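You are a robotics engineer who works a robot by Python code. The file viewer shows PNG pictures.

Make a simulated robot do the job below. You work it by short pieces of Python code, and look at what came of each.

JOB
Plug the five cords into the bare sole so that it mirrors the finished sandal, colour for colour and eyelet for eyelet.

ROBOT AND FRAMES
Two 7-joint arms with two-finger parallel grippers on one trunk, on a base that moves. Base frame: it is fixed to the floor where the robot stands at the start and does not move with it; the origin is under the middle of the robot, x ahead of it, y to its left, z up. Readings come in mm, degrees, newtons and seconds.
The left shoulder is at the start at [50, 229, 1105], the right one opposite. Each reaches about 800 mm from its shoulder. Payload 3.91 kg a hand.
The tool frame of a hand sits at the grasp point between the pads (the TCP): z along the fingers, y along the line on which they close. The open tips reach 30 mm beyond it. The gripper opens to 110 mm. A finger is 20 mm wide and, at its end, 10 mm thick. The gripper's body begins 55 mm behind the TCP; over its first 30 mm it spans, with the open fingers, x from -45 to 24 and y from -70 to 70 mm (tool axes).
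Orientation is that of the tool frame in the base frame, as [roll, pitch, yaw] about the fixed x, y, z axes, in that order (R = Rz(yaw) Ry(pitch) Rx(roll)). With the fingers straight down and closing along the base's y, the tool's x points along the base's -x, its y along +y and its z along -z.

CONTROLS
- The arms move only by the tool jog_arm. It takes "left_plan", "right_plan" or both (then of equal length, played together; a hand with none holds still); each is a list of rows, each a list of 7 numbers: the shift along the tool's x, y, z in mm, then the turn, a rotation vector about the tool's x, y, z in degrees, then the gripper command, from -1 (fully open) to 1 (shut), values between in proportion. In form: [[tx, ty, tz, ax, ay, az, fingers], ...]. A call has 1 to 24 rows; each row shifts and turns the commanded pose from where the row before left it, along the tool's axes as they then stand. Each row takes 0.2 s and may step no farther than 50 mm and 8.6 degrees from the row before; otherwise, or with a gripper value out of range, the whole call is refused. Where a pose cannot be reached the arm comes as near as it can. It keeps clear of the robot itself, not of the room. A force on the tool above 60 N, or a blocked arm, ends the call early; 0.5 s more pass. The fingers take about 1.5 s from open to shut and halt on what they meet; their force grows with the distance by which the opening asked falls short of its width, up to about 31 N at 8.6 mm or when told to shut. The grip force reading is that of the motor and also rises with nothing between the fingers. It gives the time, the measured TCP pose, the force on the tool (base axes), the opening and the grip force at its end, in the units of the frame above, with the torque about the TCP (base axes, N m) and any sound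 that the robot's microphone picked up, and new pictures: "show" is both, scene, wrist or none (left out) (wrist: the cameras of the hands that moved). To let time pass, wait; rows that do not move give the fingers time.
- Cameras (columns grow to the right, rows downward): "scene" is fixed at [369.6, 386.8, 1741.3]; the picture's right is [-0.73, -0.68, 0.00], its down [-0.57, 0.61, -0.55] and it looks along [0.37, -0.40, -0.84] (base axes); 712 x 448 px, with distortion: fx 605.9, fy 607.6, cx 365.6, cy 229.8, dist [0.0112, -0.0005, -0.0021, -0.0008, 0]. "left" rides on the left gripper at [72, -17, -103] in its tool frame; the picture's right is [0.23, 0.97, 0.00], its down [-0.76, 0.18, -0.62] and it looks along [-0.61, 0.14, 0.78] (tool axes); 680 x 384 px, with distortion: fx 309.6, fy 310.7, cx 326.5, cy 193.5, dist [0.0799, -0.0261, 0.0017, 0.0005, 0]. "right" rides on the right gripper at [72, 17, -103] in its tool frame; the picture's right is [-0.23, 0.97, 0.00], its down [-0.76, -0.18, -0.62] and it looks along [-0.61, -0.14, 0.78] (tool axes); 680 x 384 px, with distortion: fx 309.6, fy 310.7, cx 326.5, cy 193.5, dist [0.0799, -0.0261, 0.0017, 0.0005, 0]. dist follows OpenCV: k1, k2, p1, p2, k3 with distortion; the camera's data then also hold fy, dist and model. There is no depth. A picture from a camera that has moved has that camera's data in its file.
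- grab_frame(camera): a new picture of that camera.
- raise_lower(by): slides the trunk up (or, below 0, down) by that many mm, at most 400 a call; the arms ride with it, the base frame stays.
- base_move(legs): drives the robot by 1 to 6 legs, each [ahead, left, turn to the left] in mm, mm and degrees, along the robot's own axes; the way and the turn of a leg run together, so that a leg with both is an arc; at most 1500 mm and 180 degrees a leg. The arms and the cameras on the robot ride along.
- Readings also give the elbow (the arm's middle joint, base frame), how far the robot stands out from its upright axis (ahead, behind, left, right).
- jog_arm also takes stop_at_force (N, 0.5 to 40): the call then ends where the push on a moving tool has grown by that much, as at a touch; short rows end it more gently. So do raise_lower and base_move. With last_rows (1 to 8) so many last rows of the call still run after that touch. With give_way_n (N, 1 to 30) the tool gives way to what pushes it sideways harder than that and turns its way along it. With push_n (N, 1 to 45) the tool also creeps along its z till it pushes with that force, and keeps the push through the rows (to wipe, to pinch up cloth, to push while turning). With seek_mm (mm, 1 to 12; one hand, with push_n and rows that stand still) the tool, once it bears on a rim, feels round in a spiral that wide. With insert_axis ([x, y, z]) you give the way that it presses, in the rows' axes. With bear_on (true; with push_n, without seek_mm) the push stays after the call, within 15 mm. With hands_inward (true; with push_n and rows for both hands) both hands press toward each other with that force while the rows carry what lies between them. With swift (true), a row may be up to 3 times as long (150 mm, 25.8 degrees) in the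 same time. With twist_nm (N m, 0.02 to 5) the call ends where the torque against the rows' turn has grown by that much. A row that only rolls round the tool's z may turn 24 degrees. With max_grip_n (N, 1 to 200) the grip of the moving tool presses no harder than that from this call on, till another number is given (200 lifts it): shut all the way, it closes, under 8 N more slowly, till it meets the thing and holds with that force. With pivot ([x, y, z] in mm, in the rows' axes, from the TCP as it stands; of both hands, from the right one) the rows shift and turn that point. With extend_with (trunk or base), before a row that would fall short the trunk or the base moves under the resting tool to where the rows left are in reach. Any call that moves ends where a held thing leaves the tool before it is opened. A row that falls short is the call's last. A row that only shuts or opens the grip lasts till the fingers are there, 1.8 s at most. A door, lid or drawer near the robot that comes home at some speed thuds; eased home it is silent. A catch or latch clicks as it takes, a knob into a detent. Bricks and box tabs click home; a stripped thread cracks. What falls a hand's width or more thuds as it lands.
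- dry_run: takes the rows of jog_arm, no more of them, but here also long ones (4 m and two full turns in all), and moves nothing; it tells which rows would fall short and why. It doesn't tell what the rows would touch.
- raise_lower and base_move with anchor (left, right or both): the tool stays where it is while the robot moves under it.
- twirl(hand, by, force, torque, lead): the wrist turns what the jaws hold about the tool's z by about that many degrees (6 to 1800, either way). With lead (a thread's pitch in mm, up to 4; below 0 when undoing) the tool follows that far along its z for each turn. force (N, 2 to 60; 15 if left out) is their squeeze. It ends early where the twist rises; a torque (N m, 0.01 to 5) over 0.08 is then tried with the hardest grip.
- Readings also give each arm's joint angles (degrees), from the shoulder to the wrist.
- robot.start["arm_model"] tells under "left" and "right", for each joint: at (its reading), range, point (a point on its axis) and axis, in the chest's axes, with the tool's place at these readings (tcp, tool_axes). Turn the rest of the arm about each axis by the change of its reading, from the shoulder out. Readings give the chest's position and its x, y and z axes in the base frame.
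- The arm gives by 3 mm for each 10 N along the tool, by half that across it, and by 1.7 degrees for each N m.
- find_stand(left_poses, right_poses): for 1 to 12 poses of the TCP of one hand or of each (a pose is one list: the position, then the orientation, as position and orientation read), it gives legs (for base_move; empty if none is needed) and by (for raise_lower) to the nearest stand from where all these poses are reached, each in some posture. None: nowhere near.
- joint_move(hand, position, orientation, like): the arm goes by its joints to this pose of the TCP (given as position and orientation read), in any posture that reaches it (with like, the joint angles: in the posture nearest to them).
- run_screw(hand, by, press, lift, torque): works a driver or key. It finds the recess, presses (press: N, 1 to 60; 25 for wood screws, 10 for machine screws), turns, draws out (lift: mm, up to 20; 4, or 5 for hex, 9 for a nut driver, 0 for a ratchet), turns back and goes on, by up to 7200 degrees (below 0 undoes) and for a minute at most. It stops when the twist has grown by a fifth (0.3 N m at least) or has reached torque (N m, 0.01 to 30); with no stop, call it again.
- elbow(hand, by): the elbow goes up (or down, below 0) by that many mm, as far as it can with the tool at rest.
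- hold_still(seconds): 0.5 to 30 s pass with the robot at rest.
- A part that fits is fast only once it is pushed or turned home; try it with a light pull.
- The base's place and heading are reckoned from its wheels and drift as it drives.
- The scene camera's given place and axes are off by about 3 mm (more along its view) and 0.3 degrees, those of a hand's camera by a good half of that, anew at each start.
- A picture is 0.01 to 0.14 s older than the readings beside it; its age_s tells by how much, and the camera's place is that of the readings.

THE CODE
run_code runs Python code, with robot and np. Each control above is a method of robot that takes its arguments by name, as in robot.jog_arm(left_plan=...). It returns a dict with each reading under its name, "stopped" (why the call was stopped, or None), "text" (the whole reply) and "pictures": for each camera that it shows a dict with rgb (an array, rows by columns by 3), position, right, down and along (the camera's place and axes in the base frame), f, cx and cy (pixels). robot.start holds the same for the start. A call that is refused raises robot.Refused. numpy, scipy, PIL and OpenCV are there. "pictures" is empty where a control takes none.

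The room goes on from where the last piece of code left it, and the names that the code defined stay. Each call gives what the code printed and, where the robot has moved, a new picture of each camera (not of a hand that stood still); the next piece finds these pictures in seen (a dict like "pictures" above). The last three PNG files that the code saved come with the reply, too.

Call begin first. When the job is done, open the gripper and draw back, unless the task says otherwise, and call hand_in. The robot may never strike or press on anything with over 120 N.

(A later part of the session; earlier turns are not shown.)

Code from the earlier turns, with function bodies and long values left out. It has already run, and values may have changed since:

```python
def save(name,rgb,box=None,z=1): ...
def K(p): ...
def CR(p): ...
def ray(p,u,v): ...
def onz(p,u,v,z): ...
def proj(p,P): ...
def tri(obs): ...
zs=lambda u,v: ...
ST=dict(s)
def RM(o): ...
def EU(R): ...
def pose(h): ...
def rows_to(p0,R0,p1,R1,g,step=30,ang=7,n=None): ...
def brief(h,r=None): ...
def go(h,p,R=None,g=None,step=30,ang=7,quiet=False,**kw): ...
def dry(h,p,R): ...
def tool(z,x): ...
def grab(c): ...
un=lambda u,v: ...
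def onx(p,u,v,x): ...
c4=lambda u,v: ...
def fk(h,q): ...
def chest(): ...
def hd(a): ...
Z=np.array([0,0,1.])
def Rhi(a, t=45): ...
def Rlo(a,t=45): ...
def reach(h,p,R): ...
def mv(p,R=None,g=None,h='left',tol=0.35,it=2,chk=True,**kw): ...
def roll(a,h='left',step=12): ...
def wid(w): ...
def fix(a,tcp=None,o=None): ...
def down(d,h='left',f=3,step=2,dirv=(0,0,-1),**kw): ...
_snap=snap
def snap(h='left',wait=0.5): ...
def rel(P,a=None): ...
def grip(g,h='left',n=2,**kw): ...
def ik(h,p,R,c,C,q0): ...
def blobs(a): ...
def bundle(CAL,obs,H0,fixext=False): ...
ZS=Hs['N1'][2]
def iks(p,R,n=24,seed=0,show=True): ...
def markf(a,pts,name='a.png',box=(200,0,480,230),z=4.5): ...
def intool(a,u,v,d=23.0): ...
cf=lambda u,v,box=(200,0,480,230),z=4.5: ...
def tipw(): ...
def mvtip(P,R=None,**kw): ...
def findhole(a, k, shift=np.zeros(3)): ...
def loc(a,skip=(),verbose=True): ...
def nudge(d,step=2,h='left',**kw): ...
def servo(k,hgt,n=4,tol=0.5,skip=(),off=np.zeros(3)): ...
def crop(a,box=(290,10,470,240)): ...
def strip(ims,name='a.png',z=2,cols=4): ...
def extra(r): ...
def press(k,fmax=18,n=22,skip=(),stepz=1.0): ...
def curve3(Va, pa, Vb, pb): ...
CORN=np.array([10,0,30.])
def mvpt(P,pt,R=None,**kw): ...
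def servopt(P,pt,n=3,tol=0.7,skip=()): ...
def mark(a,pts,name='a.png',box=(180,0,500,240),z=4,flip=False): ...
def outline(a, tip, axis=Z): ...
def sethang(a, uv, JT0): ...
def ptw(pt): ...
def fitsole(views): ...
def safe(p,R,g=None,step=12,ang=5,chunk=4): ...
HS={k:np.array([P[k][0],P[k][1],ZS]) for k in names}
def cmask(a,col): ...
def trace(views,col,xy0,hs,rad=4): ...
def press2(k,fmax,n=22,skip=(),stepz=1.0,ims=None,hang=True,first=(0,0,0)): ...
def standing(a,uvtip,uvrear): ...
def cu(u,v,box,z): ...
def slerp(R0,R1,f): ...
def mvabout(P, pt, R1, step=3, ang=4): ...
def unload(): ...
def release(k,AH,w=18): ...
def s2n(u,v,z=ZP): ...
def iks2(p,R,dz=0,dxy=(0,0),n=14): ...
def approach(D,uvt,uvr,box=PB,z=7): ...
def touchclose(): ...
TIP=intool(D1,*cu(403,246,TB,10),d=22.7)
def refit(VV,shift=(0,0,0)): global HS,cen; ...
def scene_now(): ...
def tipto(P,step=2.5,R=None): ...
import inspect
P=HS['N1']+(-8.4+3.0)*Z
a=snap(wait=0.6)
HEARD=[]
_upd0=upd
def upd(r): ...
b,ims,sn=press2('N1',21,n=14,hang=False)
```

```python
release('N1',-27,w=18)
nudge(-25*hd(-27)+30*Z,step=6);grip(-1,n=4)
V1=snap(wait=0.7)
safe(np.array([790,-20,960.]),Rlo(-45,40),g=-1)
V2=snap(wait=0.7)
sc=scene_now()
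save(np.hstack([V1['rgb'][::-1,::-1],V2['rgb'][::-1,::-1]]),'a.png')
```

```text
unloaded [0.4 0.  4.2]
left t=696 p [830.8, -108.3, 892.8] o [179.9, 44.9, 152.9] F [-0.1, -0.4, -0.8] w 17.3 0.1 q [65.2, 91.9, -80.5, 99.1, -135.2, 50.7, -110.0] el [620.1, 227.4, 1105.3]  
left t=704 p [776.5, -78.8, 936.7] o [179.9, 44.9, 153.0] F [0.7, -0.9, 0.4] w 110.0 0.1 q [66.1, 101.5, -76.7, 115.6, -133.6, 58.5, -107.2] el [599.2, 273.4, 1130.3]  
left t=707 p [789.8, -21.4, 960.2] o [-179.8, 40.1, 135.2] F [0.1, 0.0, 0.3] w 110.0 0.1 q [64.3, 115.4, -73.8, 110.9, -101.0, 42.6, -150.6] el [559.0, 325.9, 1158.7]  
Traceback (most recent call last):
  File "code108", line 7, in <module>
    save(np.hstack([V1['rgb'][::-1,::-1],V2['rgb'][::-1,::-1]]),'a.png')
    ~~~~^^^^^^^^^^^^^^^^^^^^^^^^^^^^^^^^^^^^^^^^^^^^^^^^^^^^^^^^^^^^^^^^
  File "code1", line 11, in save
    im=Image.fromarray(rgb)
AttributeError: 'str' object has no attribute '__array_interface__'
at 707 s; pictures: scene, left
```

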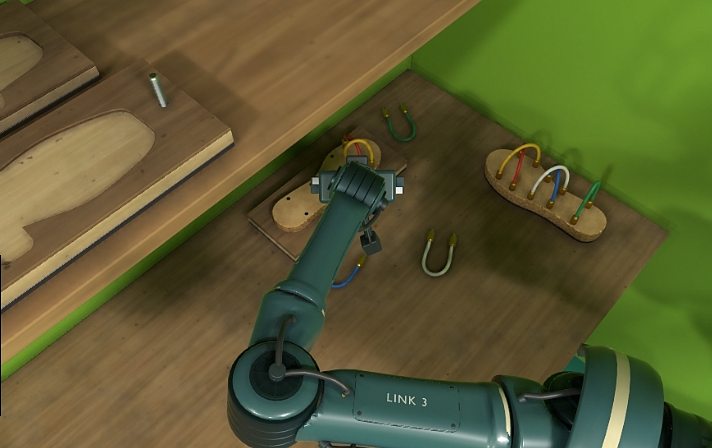

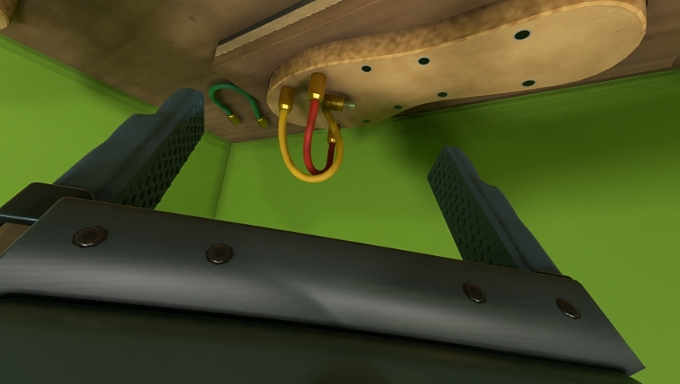

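```python
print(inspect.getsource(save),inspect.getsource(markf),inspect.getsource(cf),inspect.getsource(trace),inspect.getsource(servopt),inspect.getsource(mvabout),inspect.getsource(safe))
b2=loc(V2,[]);b1=loc(V1,[])
BX=(260,60,380,190)
markf(b2,[HS['N1'],HS['N2'],HS['F1'],HS['F2']],'a.png',BX,7)
BX1=(290,70,410,200)
markf(b1,[HS['N1'],HS['N2'],HS['F1'],HS['F2']],'b.png',BX1,7)
```

```text
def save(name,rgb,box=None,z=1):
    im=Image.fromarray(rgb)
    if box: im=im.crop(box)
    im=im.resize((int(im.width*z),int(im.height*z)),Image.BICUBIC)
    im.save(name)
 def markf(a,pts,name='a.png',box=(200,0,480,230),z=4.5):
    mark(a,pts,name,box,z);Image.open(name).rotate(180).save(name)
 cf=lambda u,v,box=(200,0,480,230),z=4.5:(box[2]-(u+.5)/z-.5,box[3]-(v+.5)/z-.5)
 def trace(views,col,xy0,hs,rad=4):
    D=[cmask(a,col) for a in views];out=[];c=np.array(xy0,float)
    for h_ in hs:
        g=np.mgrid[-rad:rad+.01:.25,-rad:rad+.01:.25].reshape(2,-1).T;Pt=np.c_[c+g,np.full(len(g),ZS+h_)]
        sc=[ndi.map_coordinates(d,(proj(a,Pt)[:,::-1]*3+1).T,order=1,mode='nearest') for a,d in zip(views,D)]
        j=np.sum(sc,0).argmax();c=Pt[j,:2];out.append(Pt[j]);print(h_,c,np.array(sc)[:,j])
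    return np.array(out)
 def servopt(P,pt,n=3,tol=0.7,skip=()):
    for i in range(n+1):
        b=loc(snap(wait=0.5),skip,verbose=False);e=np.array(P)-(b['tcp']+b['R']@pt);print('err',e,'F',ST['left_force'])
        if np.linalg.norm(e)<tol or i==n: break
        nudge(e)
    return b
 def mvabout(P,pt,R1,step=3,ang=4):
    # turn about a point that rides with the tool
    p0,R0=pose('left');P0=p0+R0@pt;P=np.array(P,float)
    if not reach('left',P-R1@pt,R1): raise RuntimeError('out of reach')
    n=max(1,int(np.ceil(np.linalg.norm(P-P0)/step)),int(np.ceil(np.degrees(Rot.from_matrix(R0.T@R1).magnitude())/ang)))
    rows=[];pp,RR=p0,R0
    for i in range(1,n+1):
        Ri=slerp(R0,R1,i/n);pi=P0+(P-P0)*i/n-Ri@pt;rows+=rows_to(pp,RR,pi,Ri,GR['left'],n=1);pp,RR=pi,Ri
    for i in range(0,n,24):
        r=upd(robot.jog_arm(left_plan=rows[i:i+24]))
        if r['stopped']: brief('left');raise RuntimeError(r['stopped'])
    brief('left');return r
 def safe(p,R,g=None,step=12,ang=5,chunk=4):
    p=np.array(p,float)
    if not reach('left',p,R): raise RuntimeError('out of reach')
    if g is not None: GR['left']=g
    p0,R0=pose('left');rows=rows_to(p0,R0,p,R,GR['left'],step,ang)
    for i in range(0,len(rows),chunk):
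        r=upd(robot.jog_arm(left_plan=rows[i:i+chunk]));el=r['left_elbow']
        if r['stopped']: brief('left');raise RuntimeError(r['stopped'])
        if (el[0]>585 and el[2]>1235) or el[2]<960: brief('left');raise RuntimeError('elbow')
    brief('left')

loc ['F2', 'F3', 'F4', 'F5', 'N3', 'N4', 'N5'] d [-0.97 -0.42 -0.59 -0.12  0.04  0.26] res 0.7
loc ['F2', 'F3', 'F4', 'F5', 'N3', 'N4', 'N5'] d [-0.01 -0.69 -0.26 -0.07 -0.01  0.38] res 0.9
at 707 s; pictures: a.png, b.png
```

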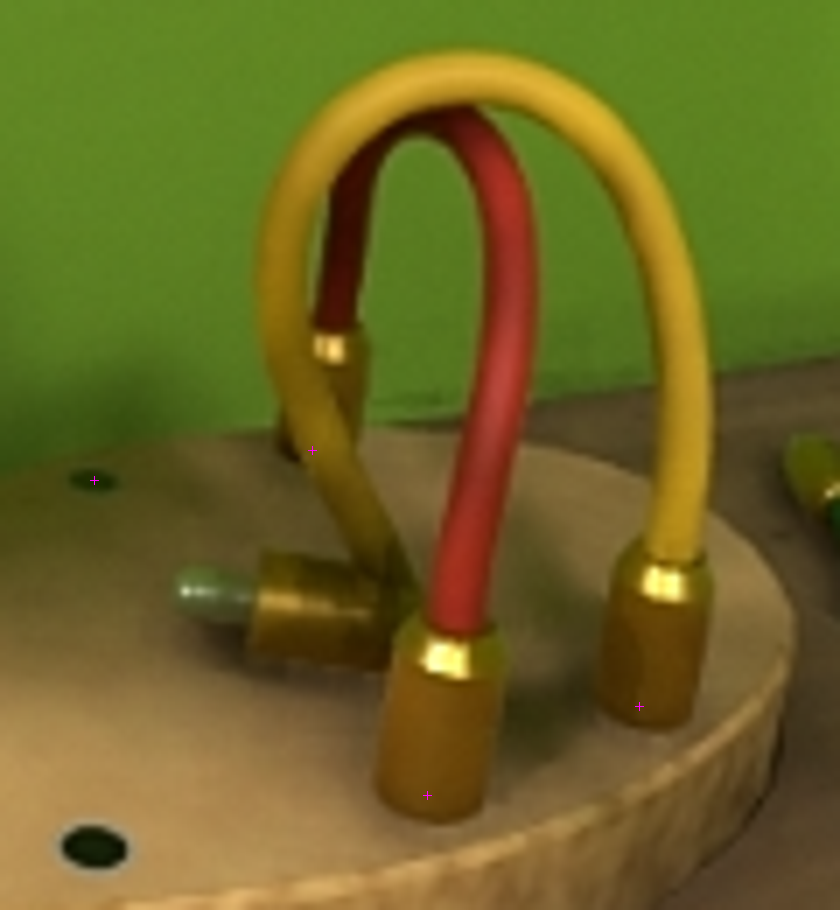

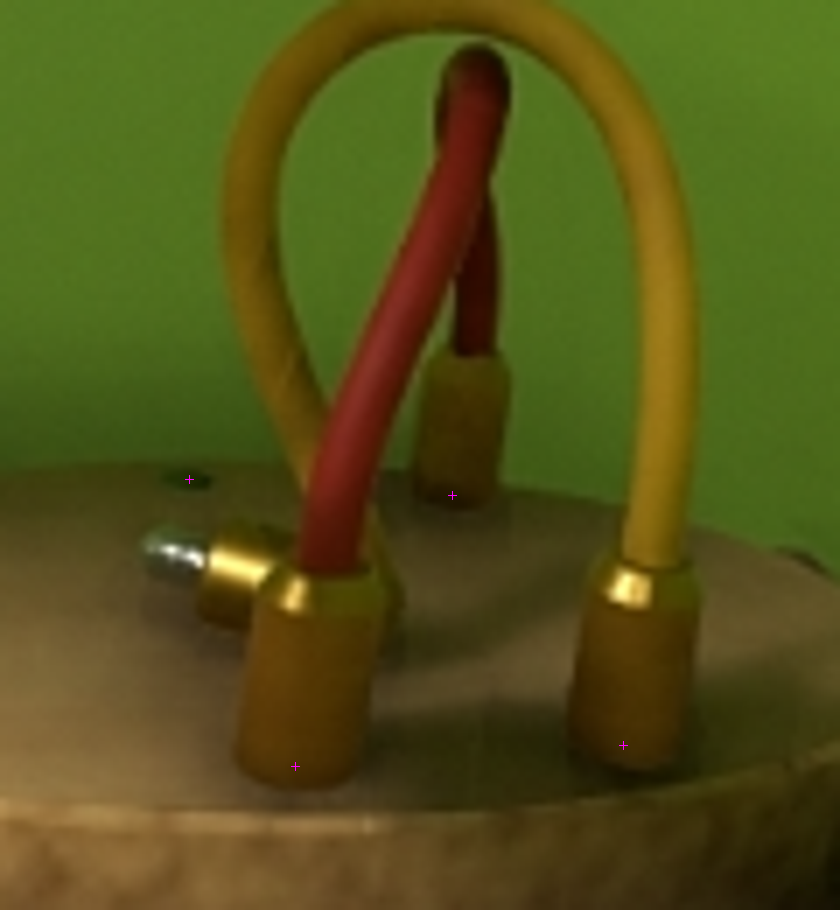

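```python
zp=ZS+6
t2=onz(b2,*cf(176,590,BX,7),zp);f2=onz(b2,*cf(256,602,BX,7),zp);r2=onz(b2,*cf(425,622,BX,7),zp)
t1=onz(b1,*cf(141,549,BX1,7),zp);f1=onz(b1,*cf(208,567,BX1,7),zp);r1=onz(b1,*cf(400,600,BX1,7),zp)
print(t2,f2,r2);print(t1,f1,r1)
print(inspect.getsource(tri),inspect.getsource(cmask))
for u2,u1 in (((176,590),(141,549)),((256,602),(208,567))):
    print(tri([b2,b1],[cf(*u2,BX,7),cf(*u1,BX1,7)]))
```

```text
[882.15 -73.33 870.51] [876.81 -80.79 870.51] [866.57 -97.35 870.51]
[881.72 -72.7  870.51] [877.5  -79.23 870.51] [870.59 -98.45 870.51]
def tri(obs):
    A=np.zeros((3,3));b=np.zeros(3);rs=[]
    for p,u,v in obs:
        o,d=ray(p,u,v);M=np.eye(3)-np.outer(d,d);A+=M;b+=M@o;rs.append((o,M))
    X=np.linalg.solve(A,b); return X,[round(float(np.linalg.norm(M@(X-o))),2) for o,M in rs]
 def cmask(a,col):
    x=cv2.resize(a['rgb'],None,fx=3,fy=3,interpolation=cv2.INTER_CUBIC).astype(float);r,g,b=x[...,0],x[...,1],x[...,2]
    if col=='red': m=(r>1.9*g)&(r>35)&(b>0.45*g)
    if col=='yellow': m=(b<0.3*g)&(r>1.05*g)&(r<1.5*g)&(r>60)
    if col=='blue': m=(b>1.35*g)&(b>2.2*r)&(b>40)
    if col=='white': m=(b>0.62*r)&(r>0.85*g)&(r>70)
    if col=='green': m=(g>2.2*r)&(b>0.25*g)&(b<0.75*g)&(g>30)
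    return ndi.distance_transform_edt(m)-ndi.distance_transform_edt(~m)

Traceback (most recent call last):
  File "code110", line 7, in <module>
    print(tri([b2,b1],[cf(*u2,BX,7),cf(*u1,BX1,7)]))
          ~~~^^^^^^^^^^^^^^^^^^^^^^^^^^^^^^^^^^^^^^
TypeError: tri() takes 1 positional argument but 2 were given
at 707 s; pictures: none, as the robot has not moved
```

```python
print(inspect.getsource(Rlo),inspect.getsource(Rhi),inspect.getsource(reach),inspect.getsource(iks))
J0=np.array([866.3,-97.3,ZS+6]);A0=56
for t in (0,8,15):
  for (J,a) in ((J0,56),(np.array([886,-66,ZS+6]),-4)):
    R=Rlo(a,t);cor=J*[1,1,0]+10*hd(a)+(ZS+1.5)*Z;p=cor-R@CORN
    print(t,a,p,reach('left',p,R),reach('left',p+60*Z,R))
```

```text
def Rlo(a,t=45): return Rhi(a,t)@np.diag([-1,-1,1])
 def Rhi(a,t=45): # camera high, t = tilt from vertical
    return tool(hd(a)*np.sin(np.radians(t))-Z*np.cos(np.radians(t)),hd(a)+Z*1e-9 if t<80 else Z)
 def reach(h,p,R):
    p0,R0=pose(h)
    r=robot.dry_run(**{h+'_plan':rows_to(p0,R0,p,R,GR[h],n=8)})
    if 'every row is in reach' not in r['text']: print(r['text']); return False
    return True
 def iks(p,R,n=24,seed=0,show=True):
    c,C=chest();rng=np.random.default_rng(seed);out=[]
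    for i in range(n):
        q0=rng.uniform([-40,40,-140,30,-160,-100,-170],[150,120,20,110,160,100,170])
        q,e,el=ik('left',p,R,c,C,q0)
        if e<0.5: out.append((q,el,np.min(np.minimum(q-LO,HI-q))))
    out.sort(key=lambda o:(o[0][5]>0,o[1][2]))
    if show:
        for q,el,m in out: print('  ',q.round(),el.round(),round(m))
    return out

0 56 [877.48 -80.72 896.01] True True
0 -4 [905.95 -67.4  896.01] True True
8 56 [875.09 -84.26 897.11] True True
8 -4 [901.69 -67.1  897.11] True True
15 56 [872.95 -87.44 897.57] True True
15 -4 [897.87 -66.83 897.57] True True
at 707 s; pictures: scene
```

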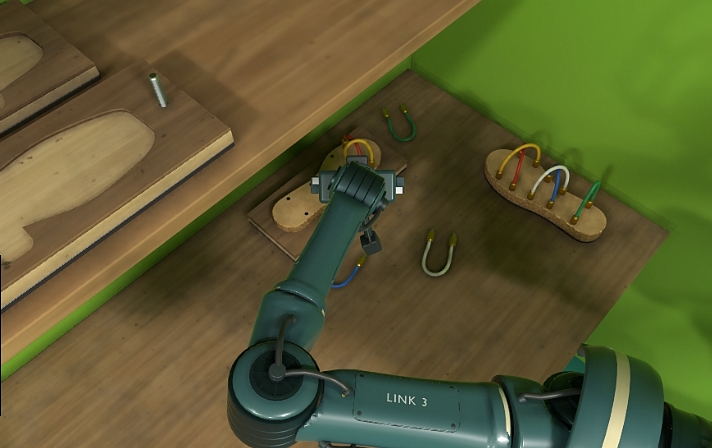

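```python
R=Rlo(56,8)
safe([860,10,950],Rlo(-10,25),g=wid(40))
safe([890,-25,945],Rlo(30,10))
cor=J0*[1,1,0]+50*hd(56)+(ZS+30)*Z
safe(cor-R@CORN,R,g=wid(30))
a=snap(wait=0.7);b=loc(a,[])
BX=(240,40,440,240);mark(b,[HS['N1'],HS['N2'],HS['F1'],HS['F2'],J0,J0+29*hd(56)],'a.png',BX,5)
```

```text
left t=710 p [859.7, 10.2, 949.5] o [-179.9, 24.9, 169.6] F [-0.1, 0.1, -0.5] w 39.6 0.0 q [58.9, 101.4, -62.1, 89.1, -103.1, 70.8, -129.3] el [602.4, 265.7, 1131.0]  
left t=713 p [889.2, -25.0, 944.2] o [179.9, 9.9, -149.9] F [-0.4, 0.9, 0.6] w 39.6 0.1 q [68.0, 76.2, -51.7, 55.6, -113.6, 98.0, -106.8] el [638.4, 149.0, 1079.0]  
left t=715 p [898.9, -51.4, 926.0] o [-179.7, 8.3, -124.0] F [-0.5, 0.5, -0.6] w 29.8 0.0 q [74.0, 65.4, -52.0, 38.8, -120.9, 99.2, -87.6] el [638.6, 93.5, 1075.6]  
loc ['F2', 'F3', 'N3', 'N4', 'N5'] d [ 0.57  0.41 -0.33 -0.05 -0.02  0.29] res 1.6
at 716 s; pictures: scene, left, a.png
```

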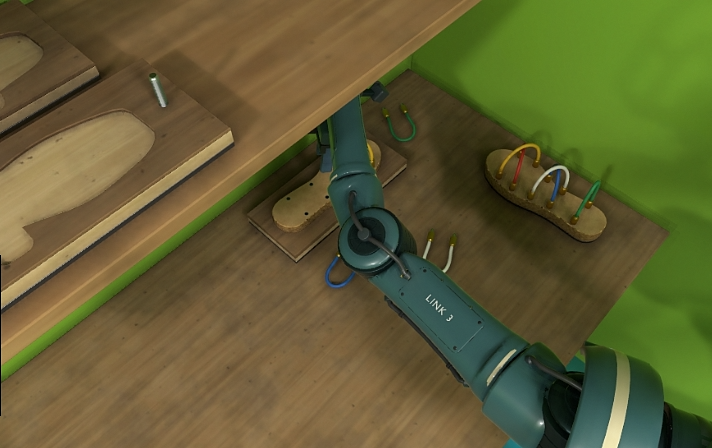

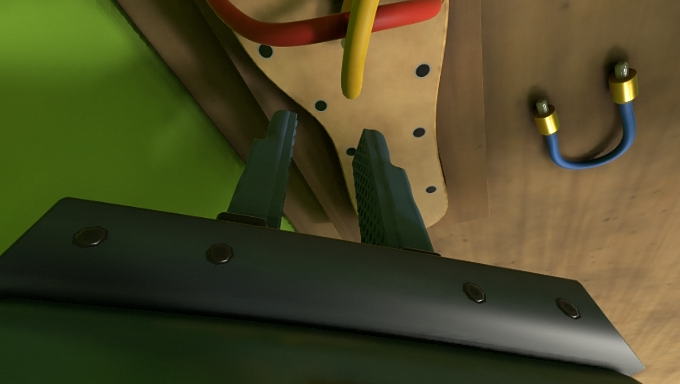

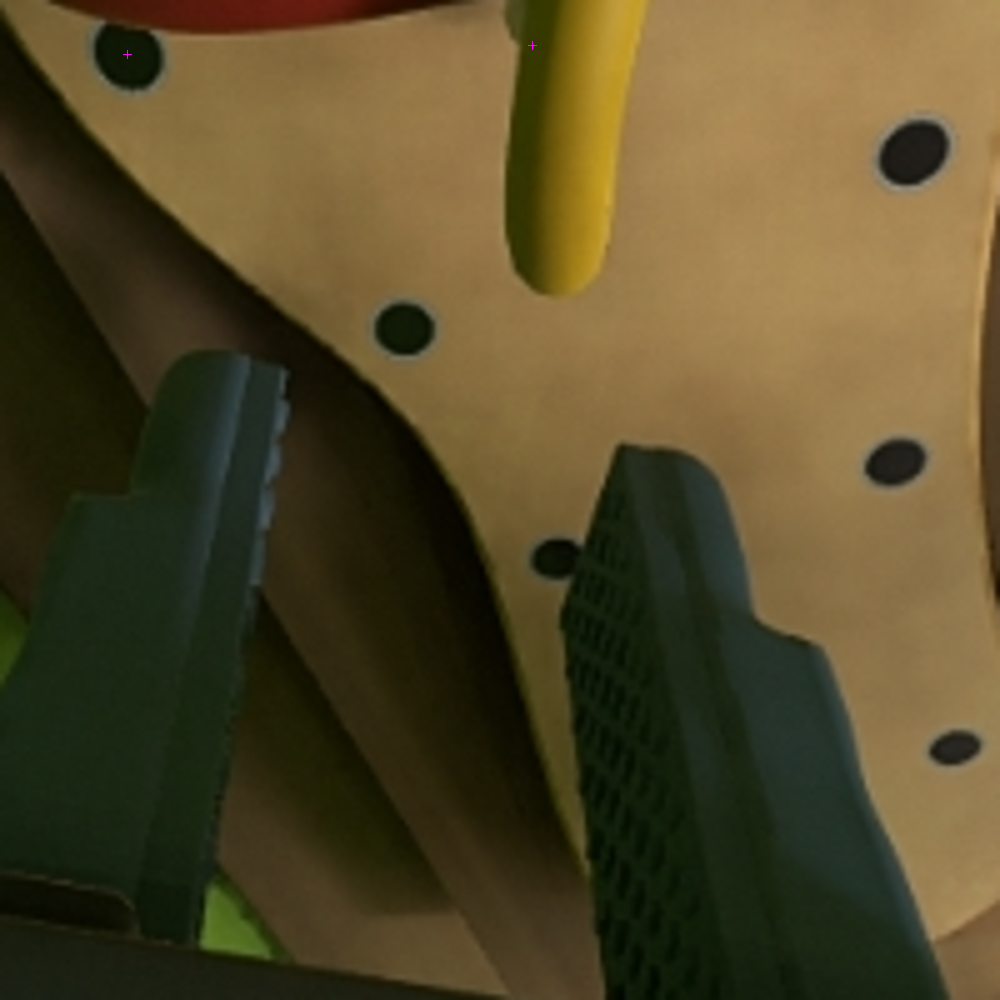

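```python
grip(wid(26),n=2)
C=J0*[1,1,0]+44*hd(56)+(ZS+6)*Z
mvabout(C,CORN,R,step=4)
b=servopt(C,CORN,1,0.7)
ims=[]
mvabout(ptw(CORN)-18*hd(56),CORN,R,step=3);a=snap(wait=0.6);ims.append(a['rgb'][0:220,220:460]);print(ST['left_force'])
mvabout(ptw(CORN)-12*hd(56),CORN,R,step=2);a=snap(wait=0.6);ims.append(a['rgb'][0:220,220:460]);print(ST['left_force'])
b=loc(a,[]);print(b['tcp']+b['R']@CORN-J0)
BX=(260,20,420,180);mark(b,[J0,J0+20.5*hd(56),J0+29*hd(56)],'a.png',BX,6)
```

```text
left t=716 p [898.9, -50.9, 926.1] o [-179.7, 8.4, -124.1] F [-0.8, -0.2, -0.7] w 25.8 0.1 q [73.8, 65.5, -52.0, 39.0, -120.8, 99.1, -87.6] el [638.6, 93.5, 1075.6]  
left t=718 p [895.3, -56.3, 899.8] o [-179.9, 7.8, -124.1] F [0.0, 0.5, -0.2] w 25.8 0.0 q [69.7, 65.8, -51.6, 40.6, -118.3, 96.7, -85.7] el [635.4, 98.1, 1063.5]  
err [-0.63 -1.36  0.29] F [0.1, 0.0, 0.4]
err [ 0.56  0.19 -0.48] F [-0.2, 0.0, -0.1]
left t=721 p [884.5, -73.9, 903.0] o [179.7, 8.0, -124.2] F [0.3, -0.5, 0.0] w 25.8 0.2 q [70.0, 64.4, -51.9, 42.1, -118.5, 98.0, -83.1] el [634.9, 87.9, 1064.4]  
[-0.1, -0.5, -0.4]
left t=723 p [875.4, -82.7, 902.6] o [179.8, 7.9, -123.6] F [0.5, -0.1, 0.8] w 25.8 0.1 q [69.6, 64.1, -51.9, 44.2, -118.1, 98.6, -80.5] el [636.4, 87.1, 1060.6]  
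[1.0, 0.2, 0.8]
loc ['F2', 'F3', 'F4'] d [ 0.32 -0.03  0.67 -0.08 -0.03  0.15] res 1.2
[ 6.2  10.16  1.67]
at 724 s; pictures: scene, left, a.png
```

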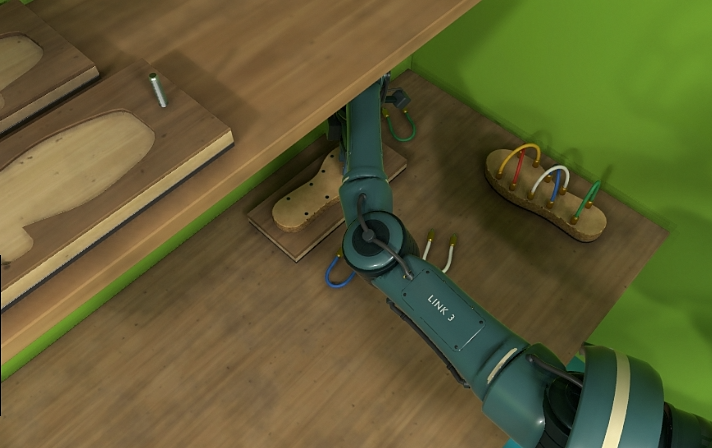

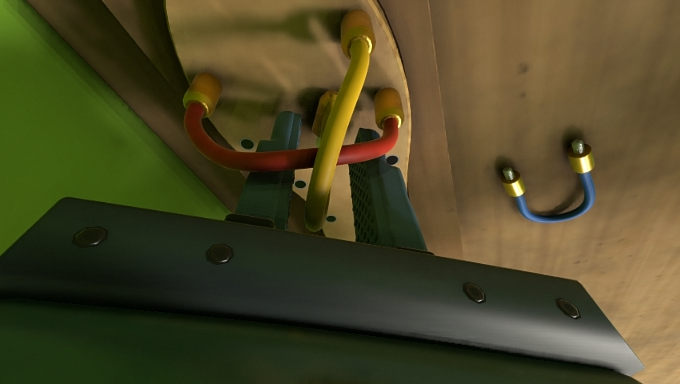

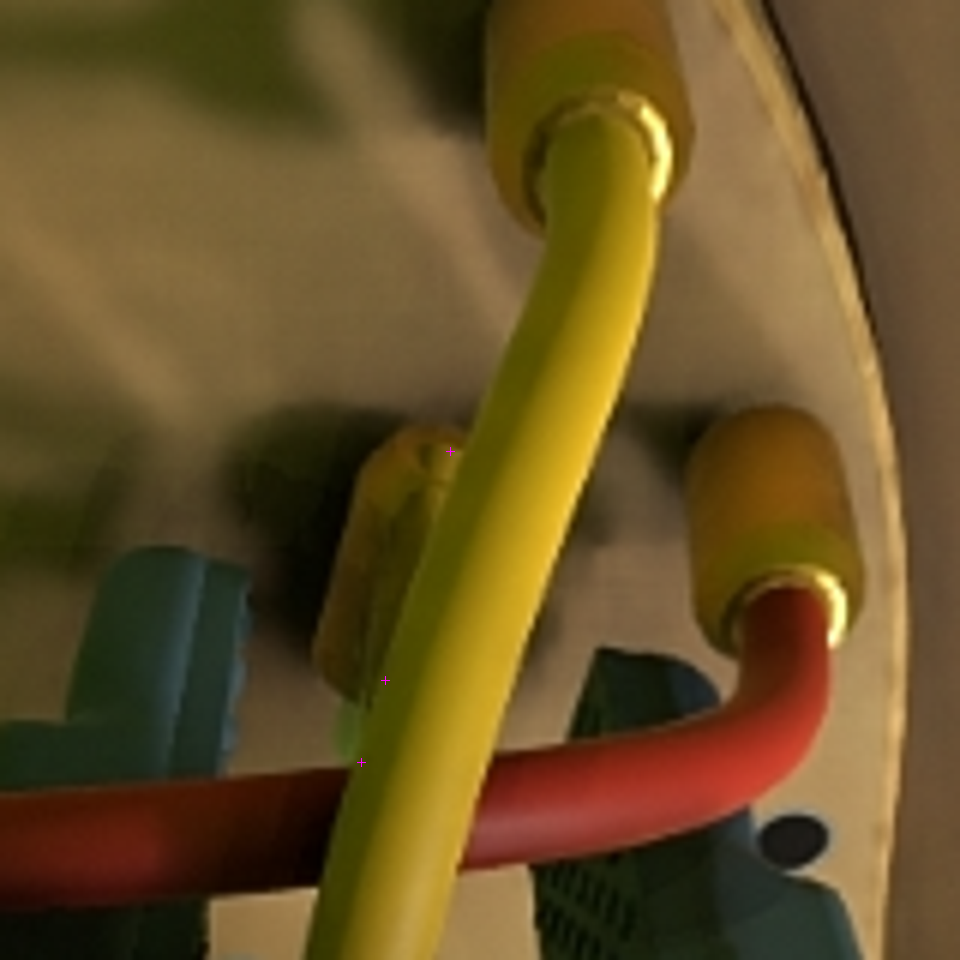

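```python
nudge(-2*hd(56)-5.5*Z,step=1.5);print(ST['left_force'])
grip(wid(17),n=2);grip(wid(12),n=2);grip(wid(7),n=3)
a=snap(wait=0.5);b=loc(a,[]);print(b['tcp']+b['R']@CORN-J0)
nudge(3*Z,step=1.5);a2=snap(wait=0.5);print(ST['left_force'],ST['left_width'])
save('a.png',np.hstack([a['rgb'][0:240,170:430],a2['rgb'][0:240,170:430]]),z=2.5)
```

```text
[-0.4, -0.3, 0.7]
left t=726 p [876.1, -85.0, 897.4] o [-179.9, 8.3, -123.5] F [-0.3, 0.3, 0.1] w 16.7 0.2 q [68.7, 64.0, -51.9, 44.5, -118.0, 97.6, -80.0] el [636.2, 89.0, 1059.4]  
left t=727 p [876.1, -85.0, 897.4] o [-179.9, 8.3, -123.5] F [0.5, 0.0, -0.4] w 11.9 0.3 q [68.7, 64.0, -51.9, 44.5, -118.0, 97.6, -80.0] el [636.2, 89.0, 1059.4]  
left t=728 p [876.1, -85.0, 897.4] o [-179.9, 8.3, -123.5] F [0.2, 0.0, -0.7] w 11.1 15.6 q [68.7, 64.0, -51.9, 44.5, -118.0, 97.6, -80.0] el [636.2, 89.0, 1059.4]  
loc ['F2', 'N3'] d [-0.26  0.7  -0.84 -0.01 -0.02  0.03] res 0.2
[ 6.52  8.32 -5.08]
[0.8, 0.5, -0.2] 11.1
at 729 s; pictures: scene, left, a.png
```

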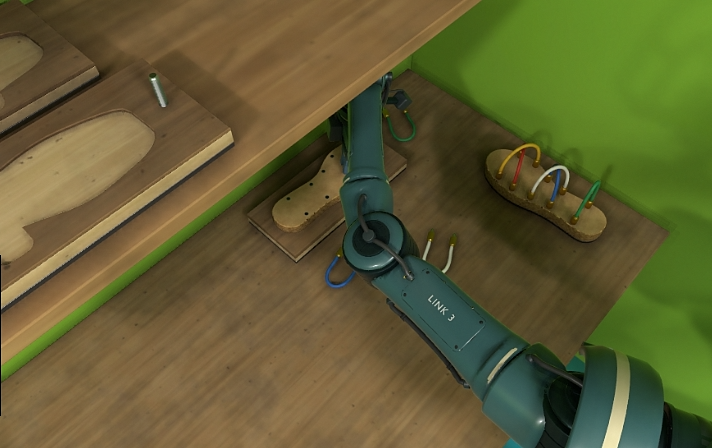

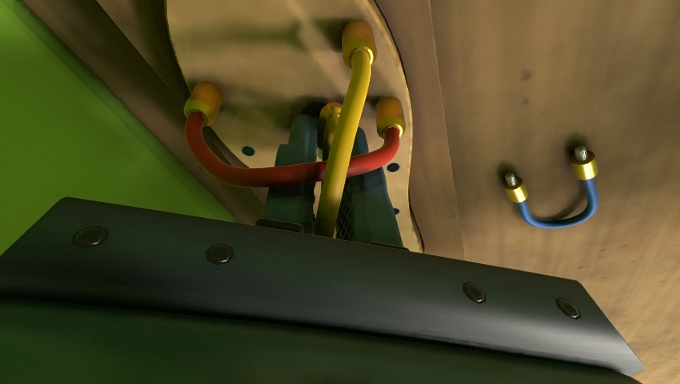

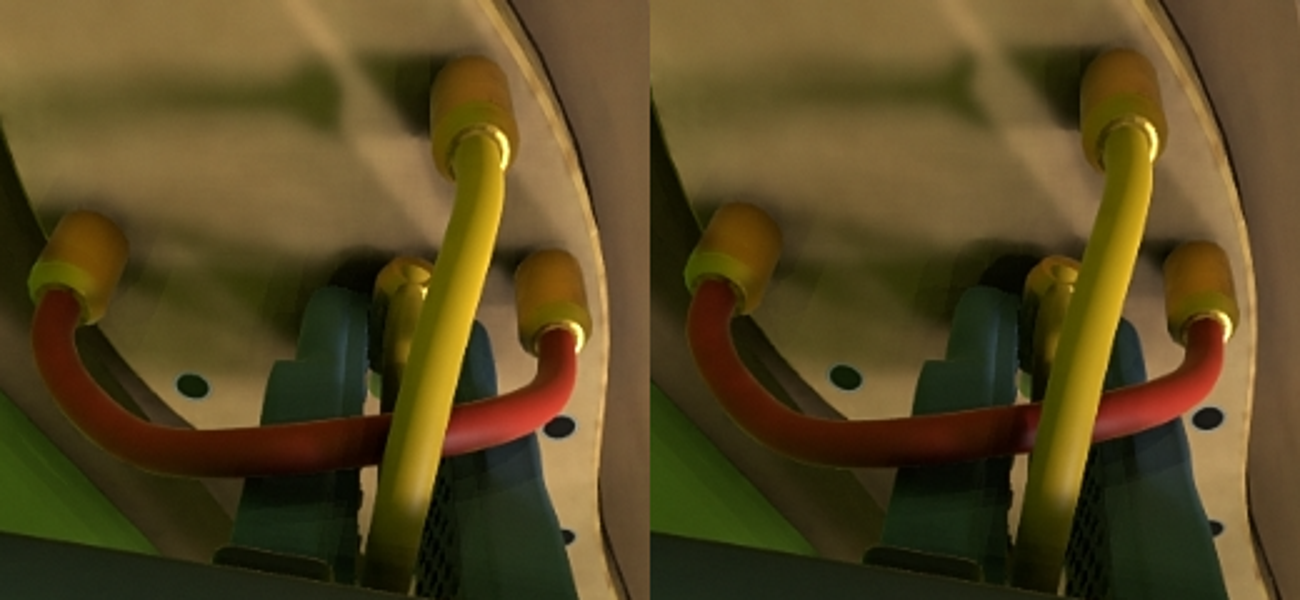

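```python
p,Rn=pose('left');JB2=Rn.T@(J0+3*Z-p);print(JB2)
ims=[]
def look(box=(170,0,470,260)):
    a=snap(wait=0.5);ims.append(a['rgb'][box[1]:box[3],box[0]:box[2]]);print('  F',ST['left_force'],ST['left_width']);return a
mvabout([878,-80,ZS+10],JB2,Rlo(50,8),step=3);look()
mvabout([884,-68,ZS+10],JB2,Rlo(25,8),step=3);look()
mvabout([885,-62,ZS+10],JB2,Rlo(-6,8),step=3);a=look()
save('a.png',np.hstack(ims),z=1.6)
```

```text
[17.9   1.22 24.69]
left t=731 p [888.4, -68.2, 902.1] o [-180.0, 7.9, -130.0] F [0.2, 0.5, 0.2] w 11.1 16.5 q [69.2, 65.7, -52.2, 43.3, -117.6, 96.5, -88.8] el [633.4, 97.0, 1062.0]  
  F [-0.2, 0.6, 0.1] 11.1
left t=733 p [898.9, -62.6, 899.5] o [-179.8, 8.3, -154.9] F [0.3, -0.7, -0.6] w 11.1 15.5 q [67.9, 68.1, -53.0, 45.1, -114.8, 92.4, -113.6] el [637.2, 112.3, 1064.9]  
  F [0.4, -0.3, 0.5] 11.1
left t=736 p [897.8, -64.6, 902.4] o [179.9, 7.7, 173.6] F [0.3, 0.0, -1.1] w 11.1 16.1 q [66.9, 70.5, -53.1, 47.3, -110.2, 89.5, -144.7] el [637.6, 123.7, 1067.2]  
  F [-0.1, 1.8, 0.2] 11.1
at 736 s; pictures: scene, left, a.png
```

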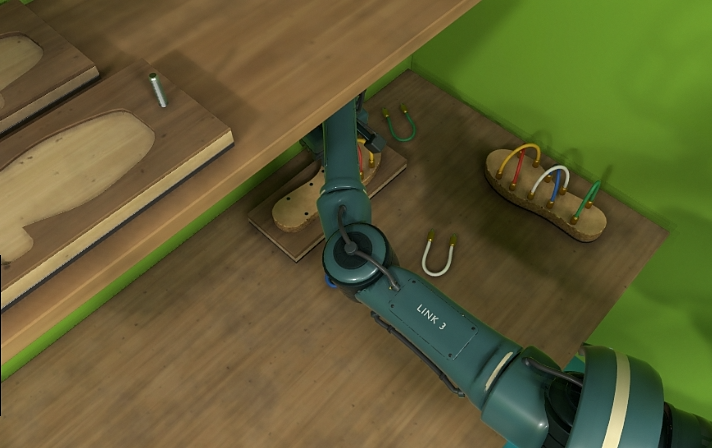

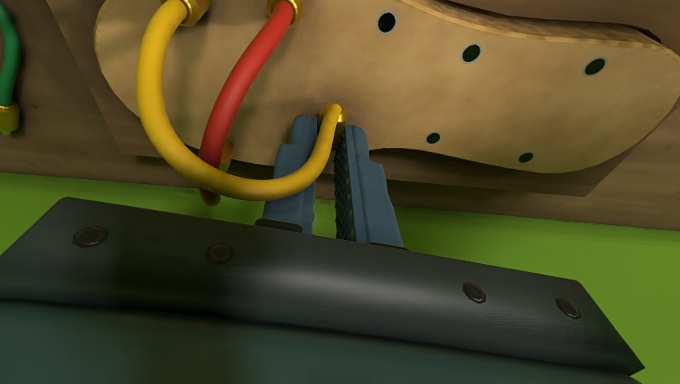

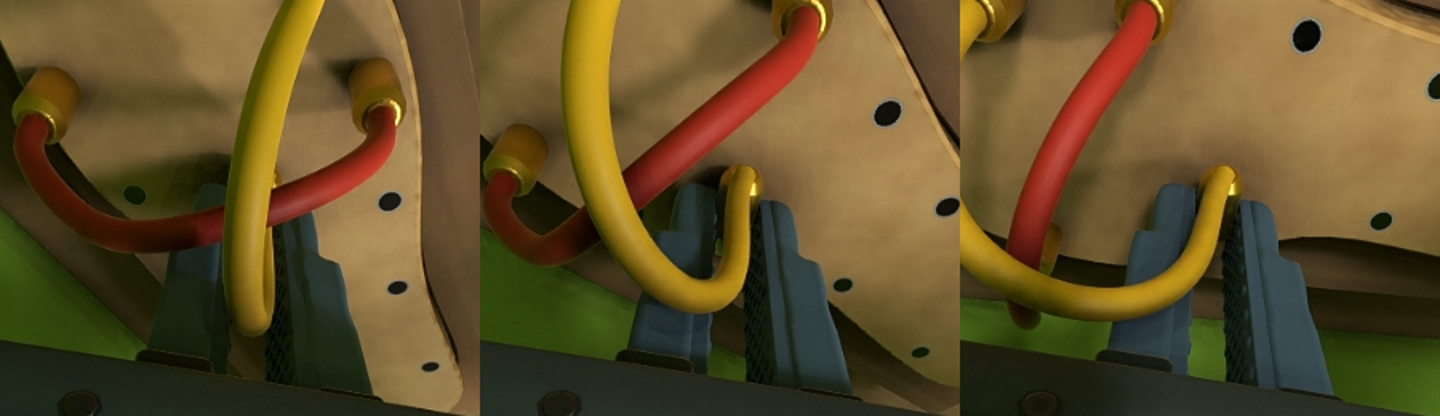

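```python
ims=[]
mvabout([882,-62,ZS+8.5],JB2,Rlo(-20,8),step=3)
r=down(5,step=0.5,f=2.0);print(r['left_force'],ptw(JB2)-[0,0,ZS])
look((200,40,460,240))
grip(wid(15),n=3);look((200,40,460,240))
grip(wid(22),n=3);look((200,40,460,240))
upd(robot.hold_still(seconds=1.5));a=look((200,40,460,240))
save('a.png',np.vstack([np.hstack(ims[:2]),np.hstack(ims[2:])]),z=2.4)
```

```text
left t=737 p [896.2, -68.8, 898.9] o [179.9, 7.7, 160.3] F [-0.2, -0.3, 0.3] w 11.1 15.4 q [65.7, 71.4, -53.1, 48.7, -107.9, 88.1, -157.3] el [639.0, 129.8, 1068.9]  
left t=739 p [894.5, -67.7, 895.5] o [179.9, 7.7, 160.3] F [-0.1, -1.6, 0.4] w 11.1 15.7 q [65.4, 71.3, -53.2, 48.6, -107.7, 87.7, -157.2] el [636.0, 129.2, 1063.9] STOP: stopped in row 8 (left hand): the force on the tool changed by as much as was asked; the commanded pose now lies on the row's line, as far along as the tool got
[-0.1, -1.6, 0.4] [881.34 -61.65   4.13]
  F [-0.3, 0.0, 0.2] 11.1
left t=741 p [894.5, -67.7, 895.5] o [179.9, 7.7, 159.8] F [-0.6, 0.2, -0.1] w 15.1 0.4 q [65.3, 71.3, -53.2, 48.6, -107.6, 87.7, -157.7] el [636.0, 129.2, 1063.9]  
  F [0.9, -0.2, 0.0] 15.1
left t=742 p [894.5, -67.7, 895.5] o [179.9, 7.7, 159.8] F [-1.0, 0.4, 0.0] w 22.1 0.1 q [65.3, 71.3, -53.2, 48.6, -107.6, 87.7, -157.7] el [636.0, 129.2, 1063.9]  
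  F [-1.2, 0.0, -0.5] 22.1
  F [-0.1, 0.1, 0.1] 22.1
at 745 s; pictures: scene, left, a.png
```

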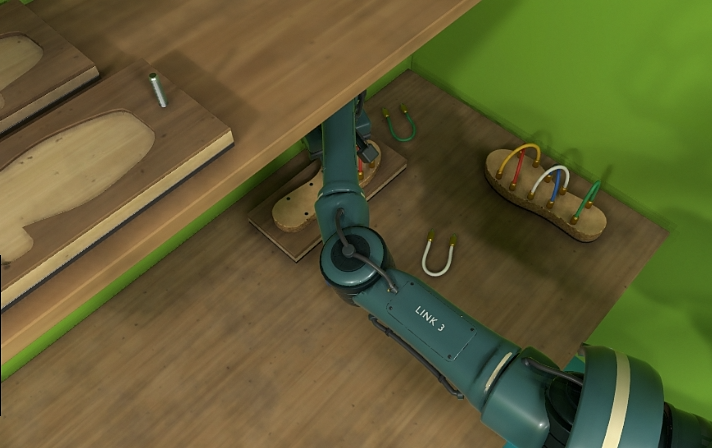

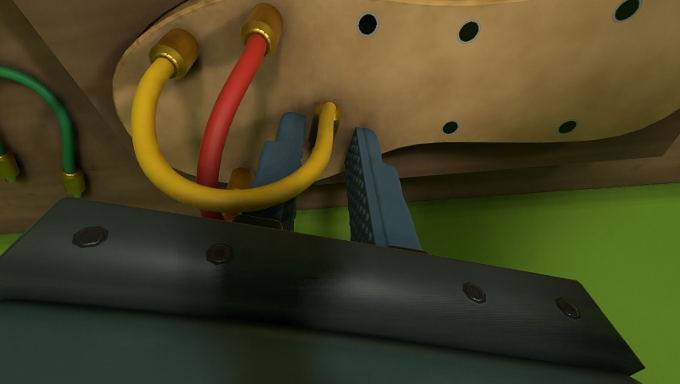

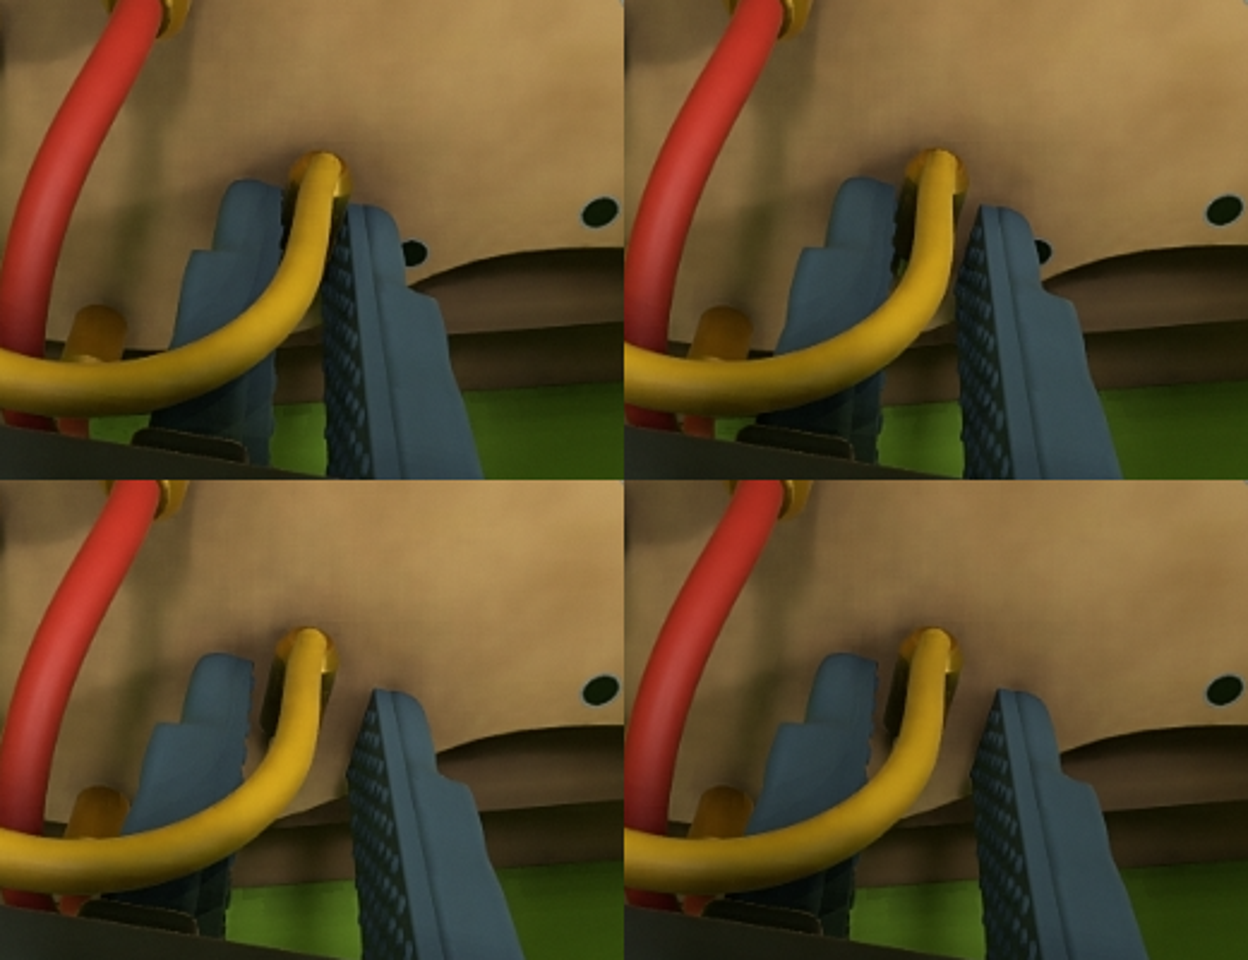

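```python
nudge(16*Z+3*hd(-20),step=3);nudge(10*Z+10*hd(-20),step=4);nudge(25*Z+35*hd(70),step=6)
a=snap(wait=0.3);print(ST['left_force'])
safe([870,20,965],Rlo(-5,20))
safe([820,-10,975],Rlo(-10,42))
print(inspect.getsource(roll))
```

```text
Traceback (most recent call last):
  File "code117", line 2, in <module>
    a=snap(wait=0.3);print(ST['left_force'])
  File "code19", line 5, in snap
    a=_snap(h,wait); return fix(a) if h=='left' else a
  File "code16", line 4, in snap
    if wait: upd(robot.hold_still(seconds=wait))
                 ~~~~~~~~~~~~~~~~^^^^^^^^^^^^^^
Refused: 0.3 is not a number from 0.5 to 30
at 750 s; pictures: scene, left
```

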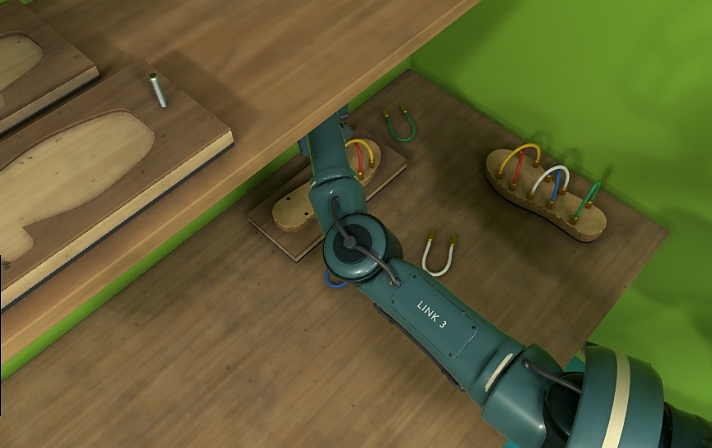

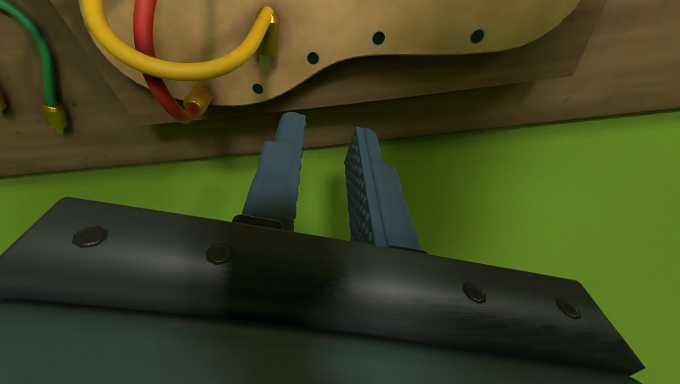

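```python
safe([870,20,965],Rlo(-5,20))
safe([820,-10,975],Rlo(-10,42))
roll(-180);brief('left')
a=snap(wait=0.6)
```

```text
left t=752 p [869.4, 19.5, 966.4] o [-179.8, 20.2, 175.1] F [0.7, -0.2, -0.1] w 22.1 0.0 q [59.7, 98.3, -57.1, 81.8, -101.3, 80.0, -130.8] el [608.8, 254.1, 1126.0]  
left t=754 p [821.2, -7.4, 974.9] o [-179.7, 42.0, 170.2] F [-0.1, -1.4, 0.2] w 22.1 0.1 q [57.0, 108.1, -62.9, 109.9, -122.6, 65.8, -106.2] el [585.9, 292.0, 1153.9]  
left t=758 p [821.1, -7.6, 974.4] o [179.8, -41.8, -9.6] F [0.4, -0.7, 0.2] w 22.1 0.0 q [72.7, 106.1, -73.0, 109.8, -124.3, 71.3, 70.1] el [587.2, 293.2, 1119.7]  
left t=758 p [821.1, -7.6, 974.4] o [179.8, -41.8, -9.6] F [0.4, -0.7, 0.2] w 22.1 0.0 q [72.7, 106.1, -73.0, 109.8, -124.3, 71.3, 70.1] el [587.2, 293.2, 1119.7]
at 758 s; pictures: scene, left
```

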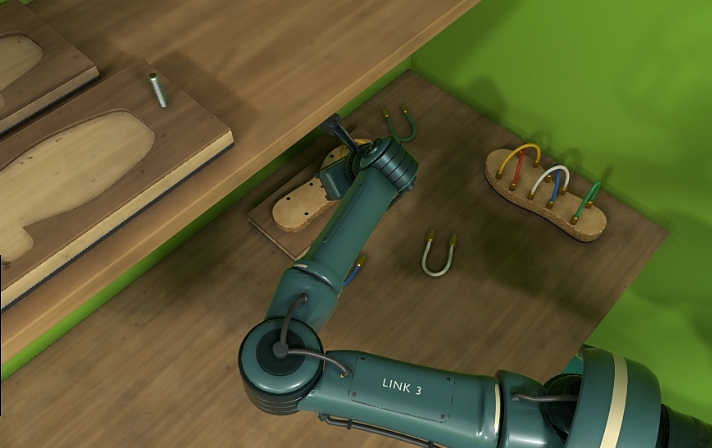

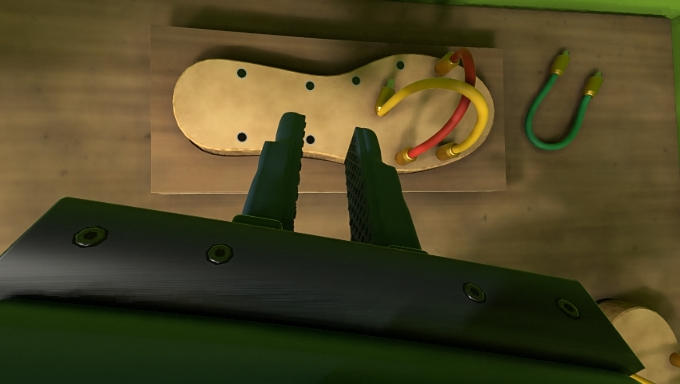

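```python
tp=np.array([908,-72,0.]);AP=-20
T=tp-38*hd(AP)
safe(T-30*hd(AP)+(ZS+50)*Z,Rhi(AP),g=wid(22),step=8)
a=snap(wait=0.7);b=loc(a,[])
BX=(270,30,400,160);mark(b,[tp+(ZS+6)*Z,tp+(ZS+6)*Z-29*hd(AP)],'a.png',BX,8)
```

```text
left t=762 p [842.9, -48.4, 915.2] o [179.8, -44.9, -19.7] F [-0.3, -0.3, 0.4] w 22.1 0.0 q [66.8, 100.4, -80.2, 102.9, -132.1, 53.3, 70.8] el [607.2, 268.0, 1119.4]  
loc ['F2', 'F3', 'F4', 'F5', 'N3', 'N4', 'N5'] d [-0.41  1.1  -0.58 -0.12 -0.02  0.36] res 1.9
at 762 s; pictures: scene, left, a.png
```

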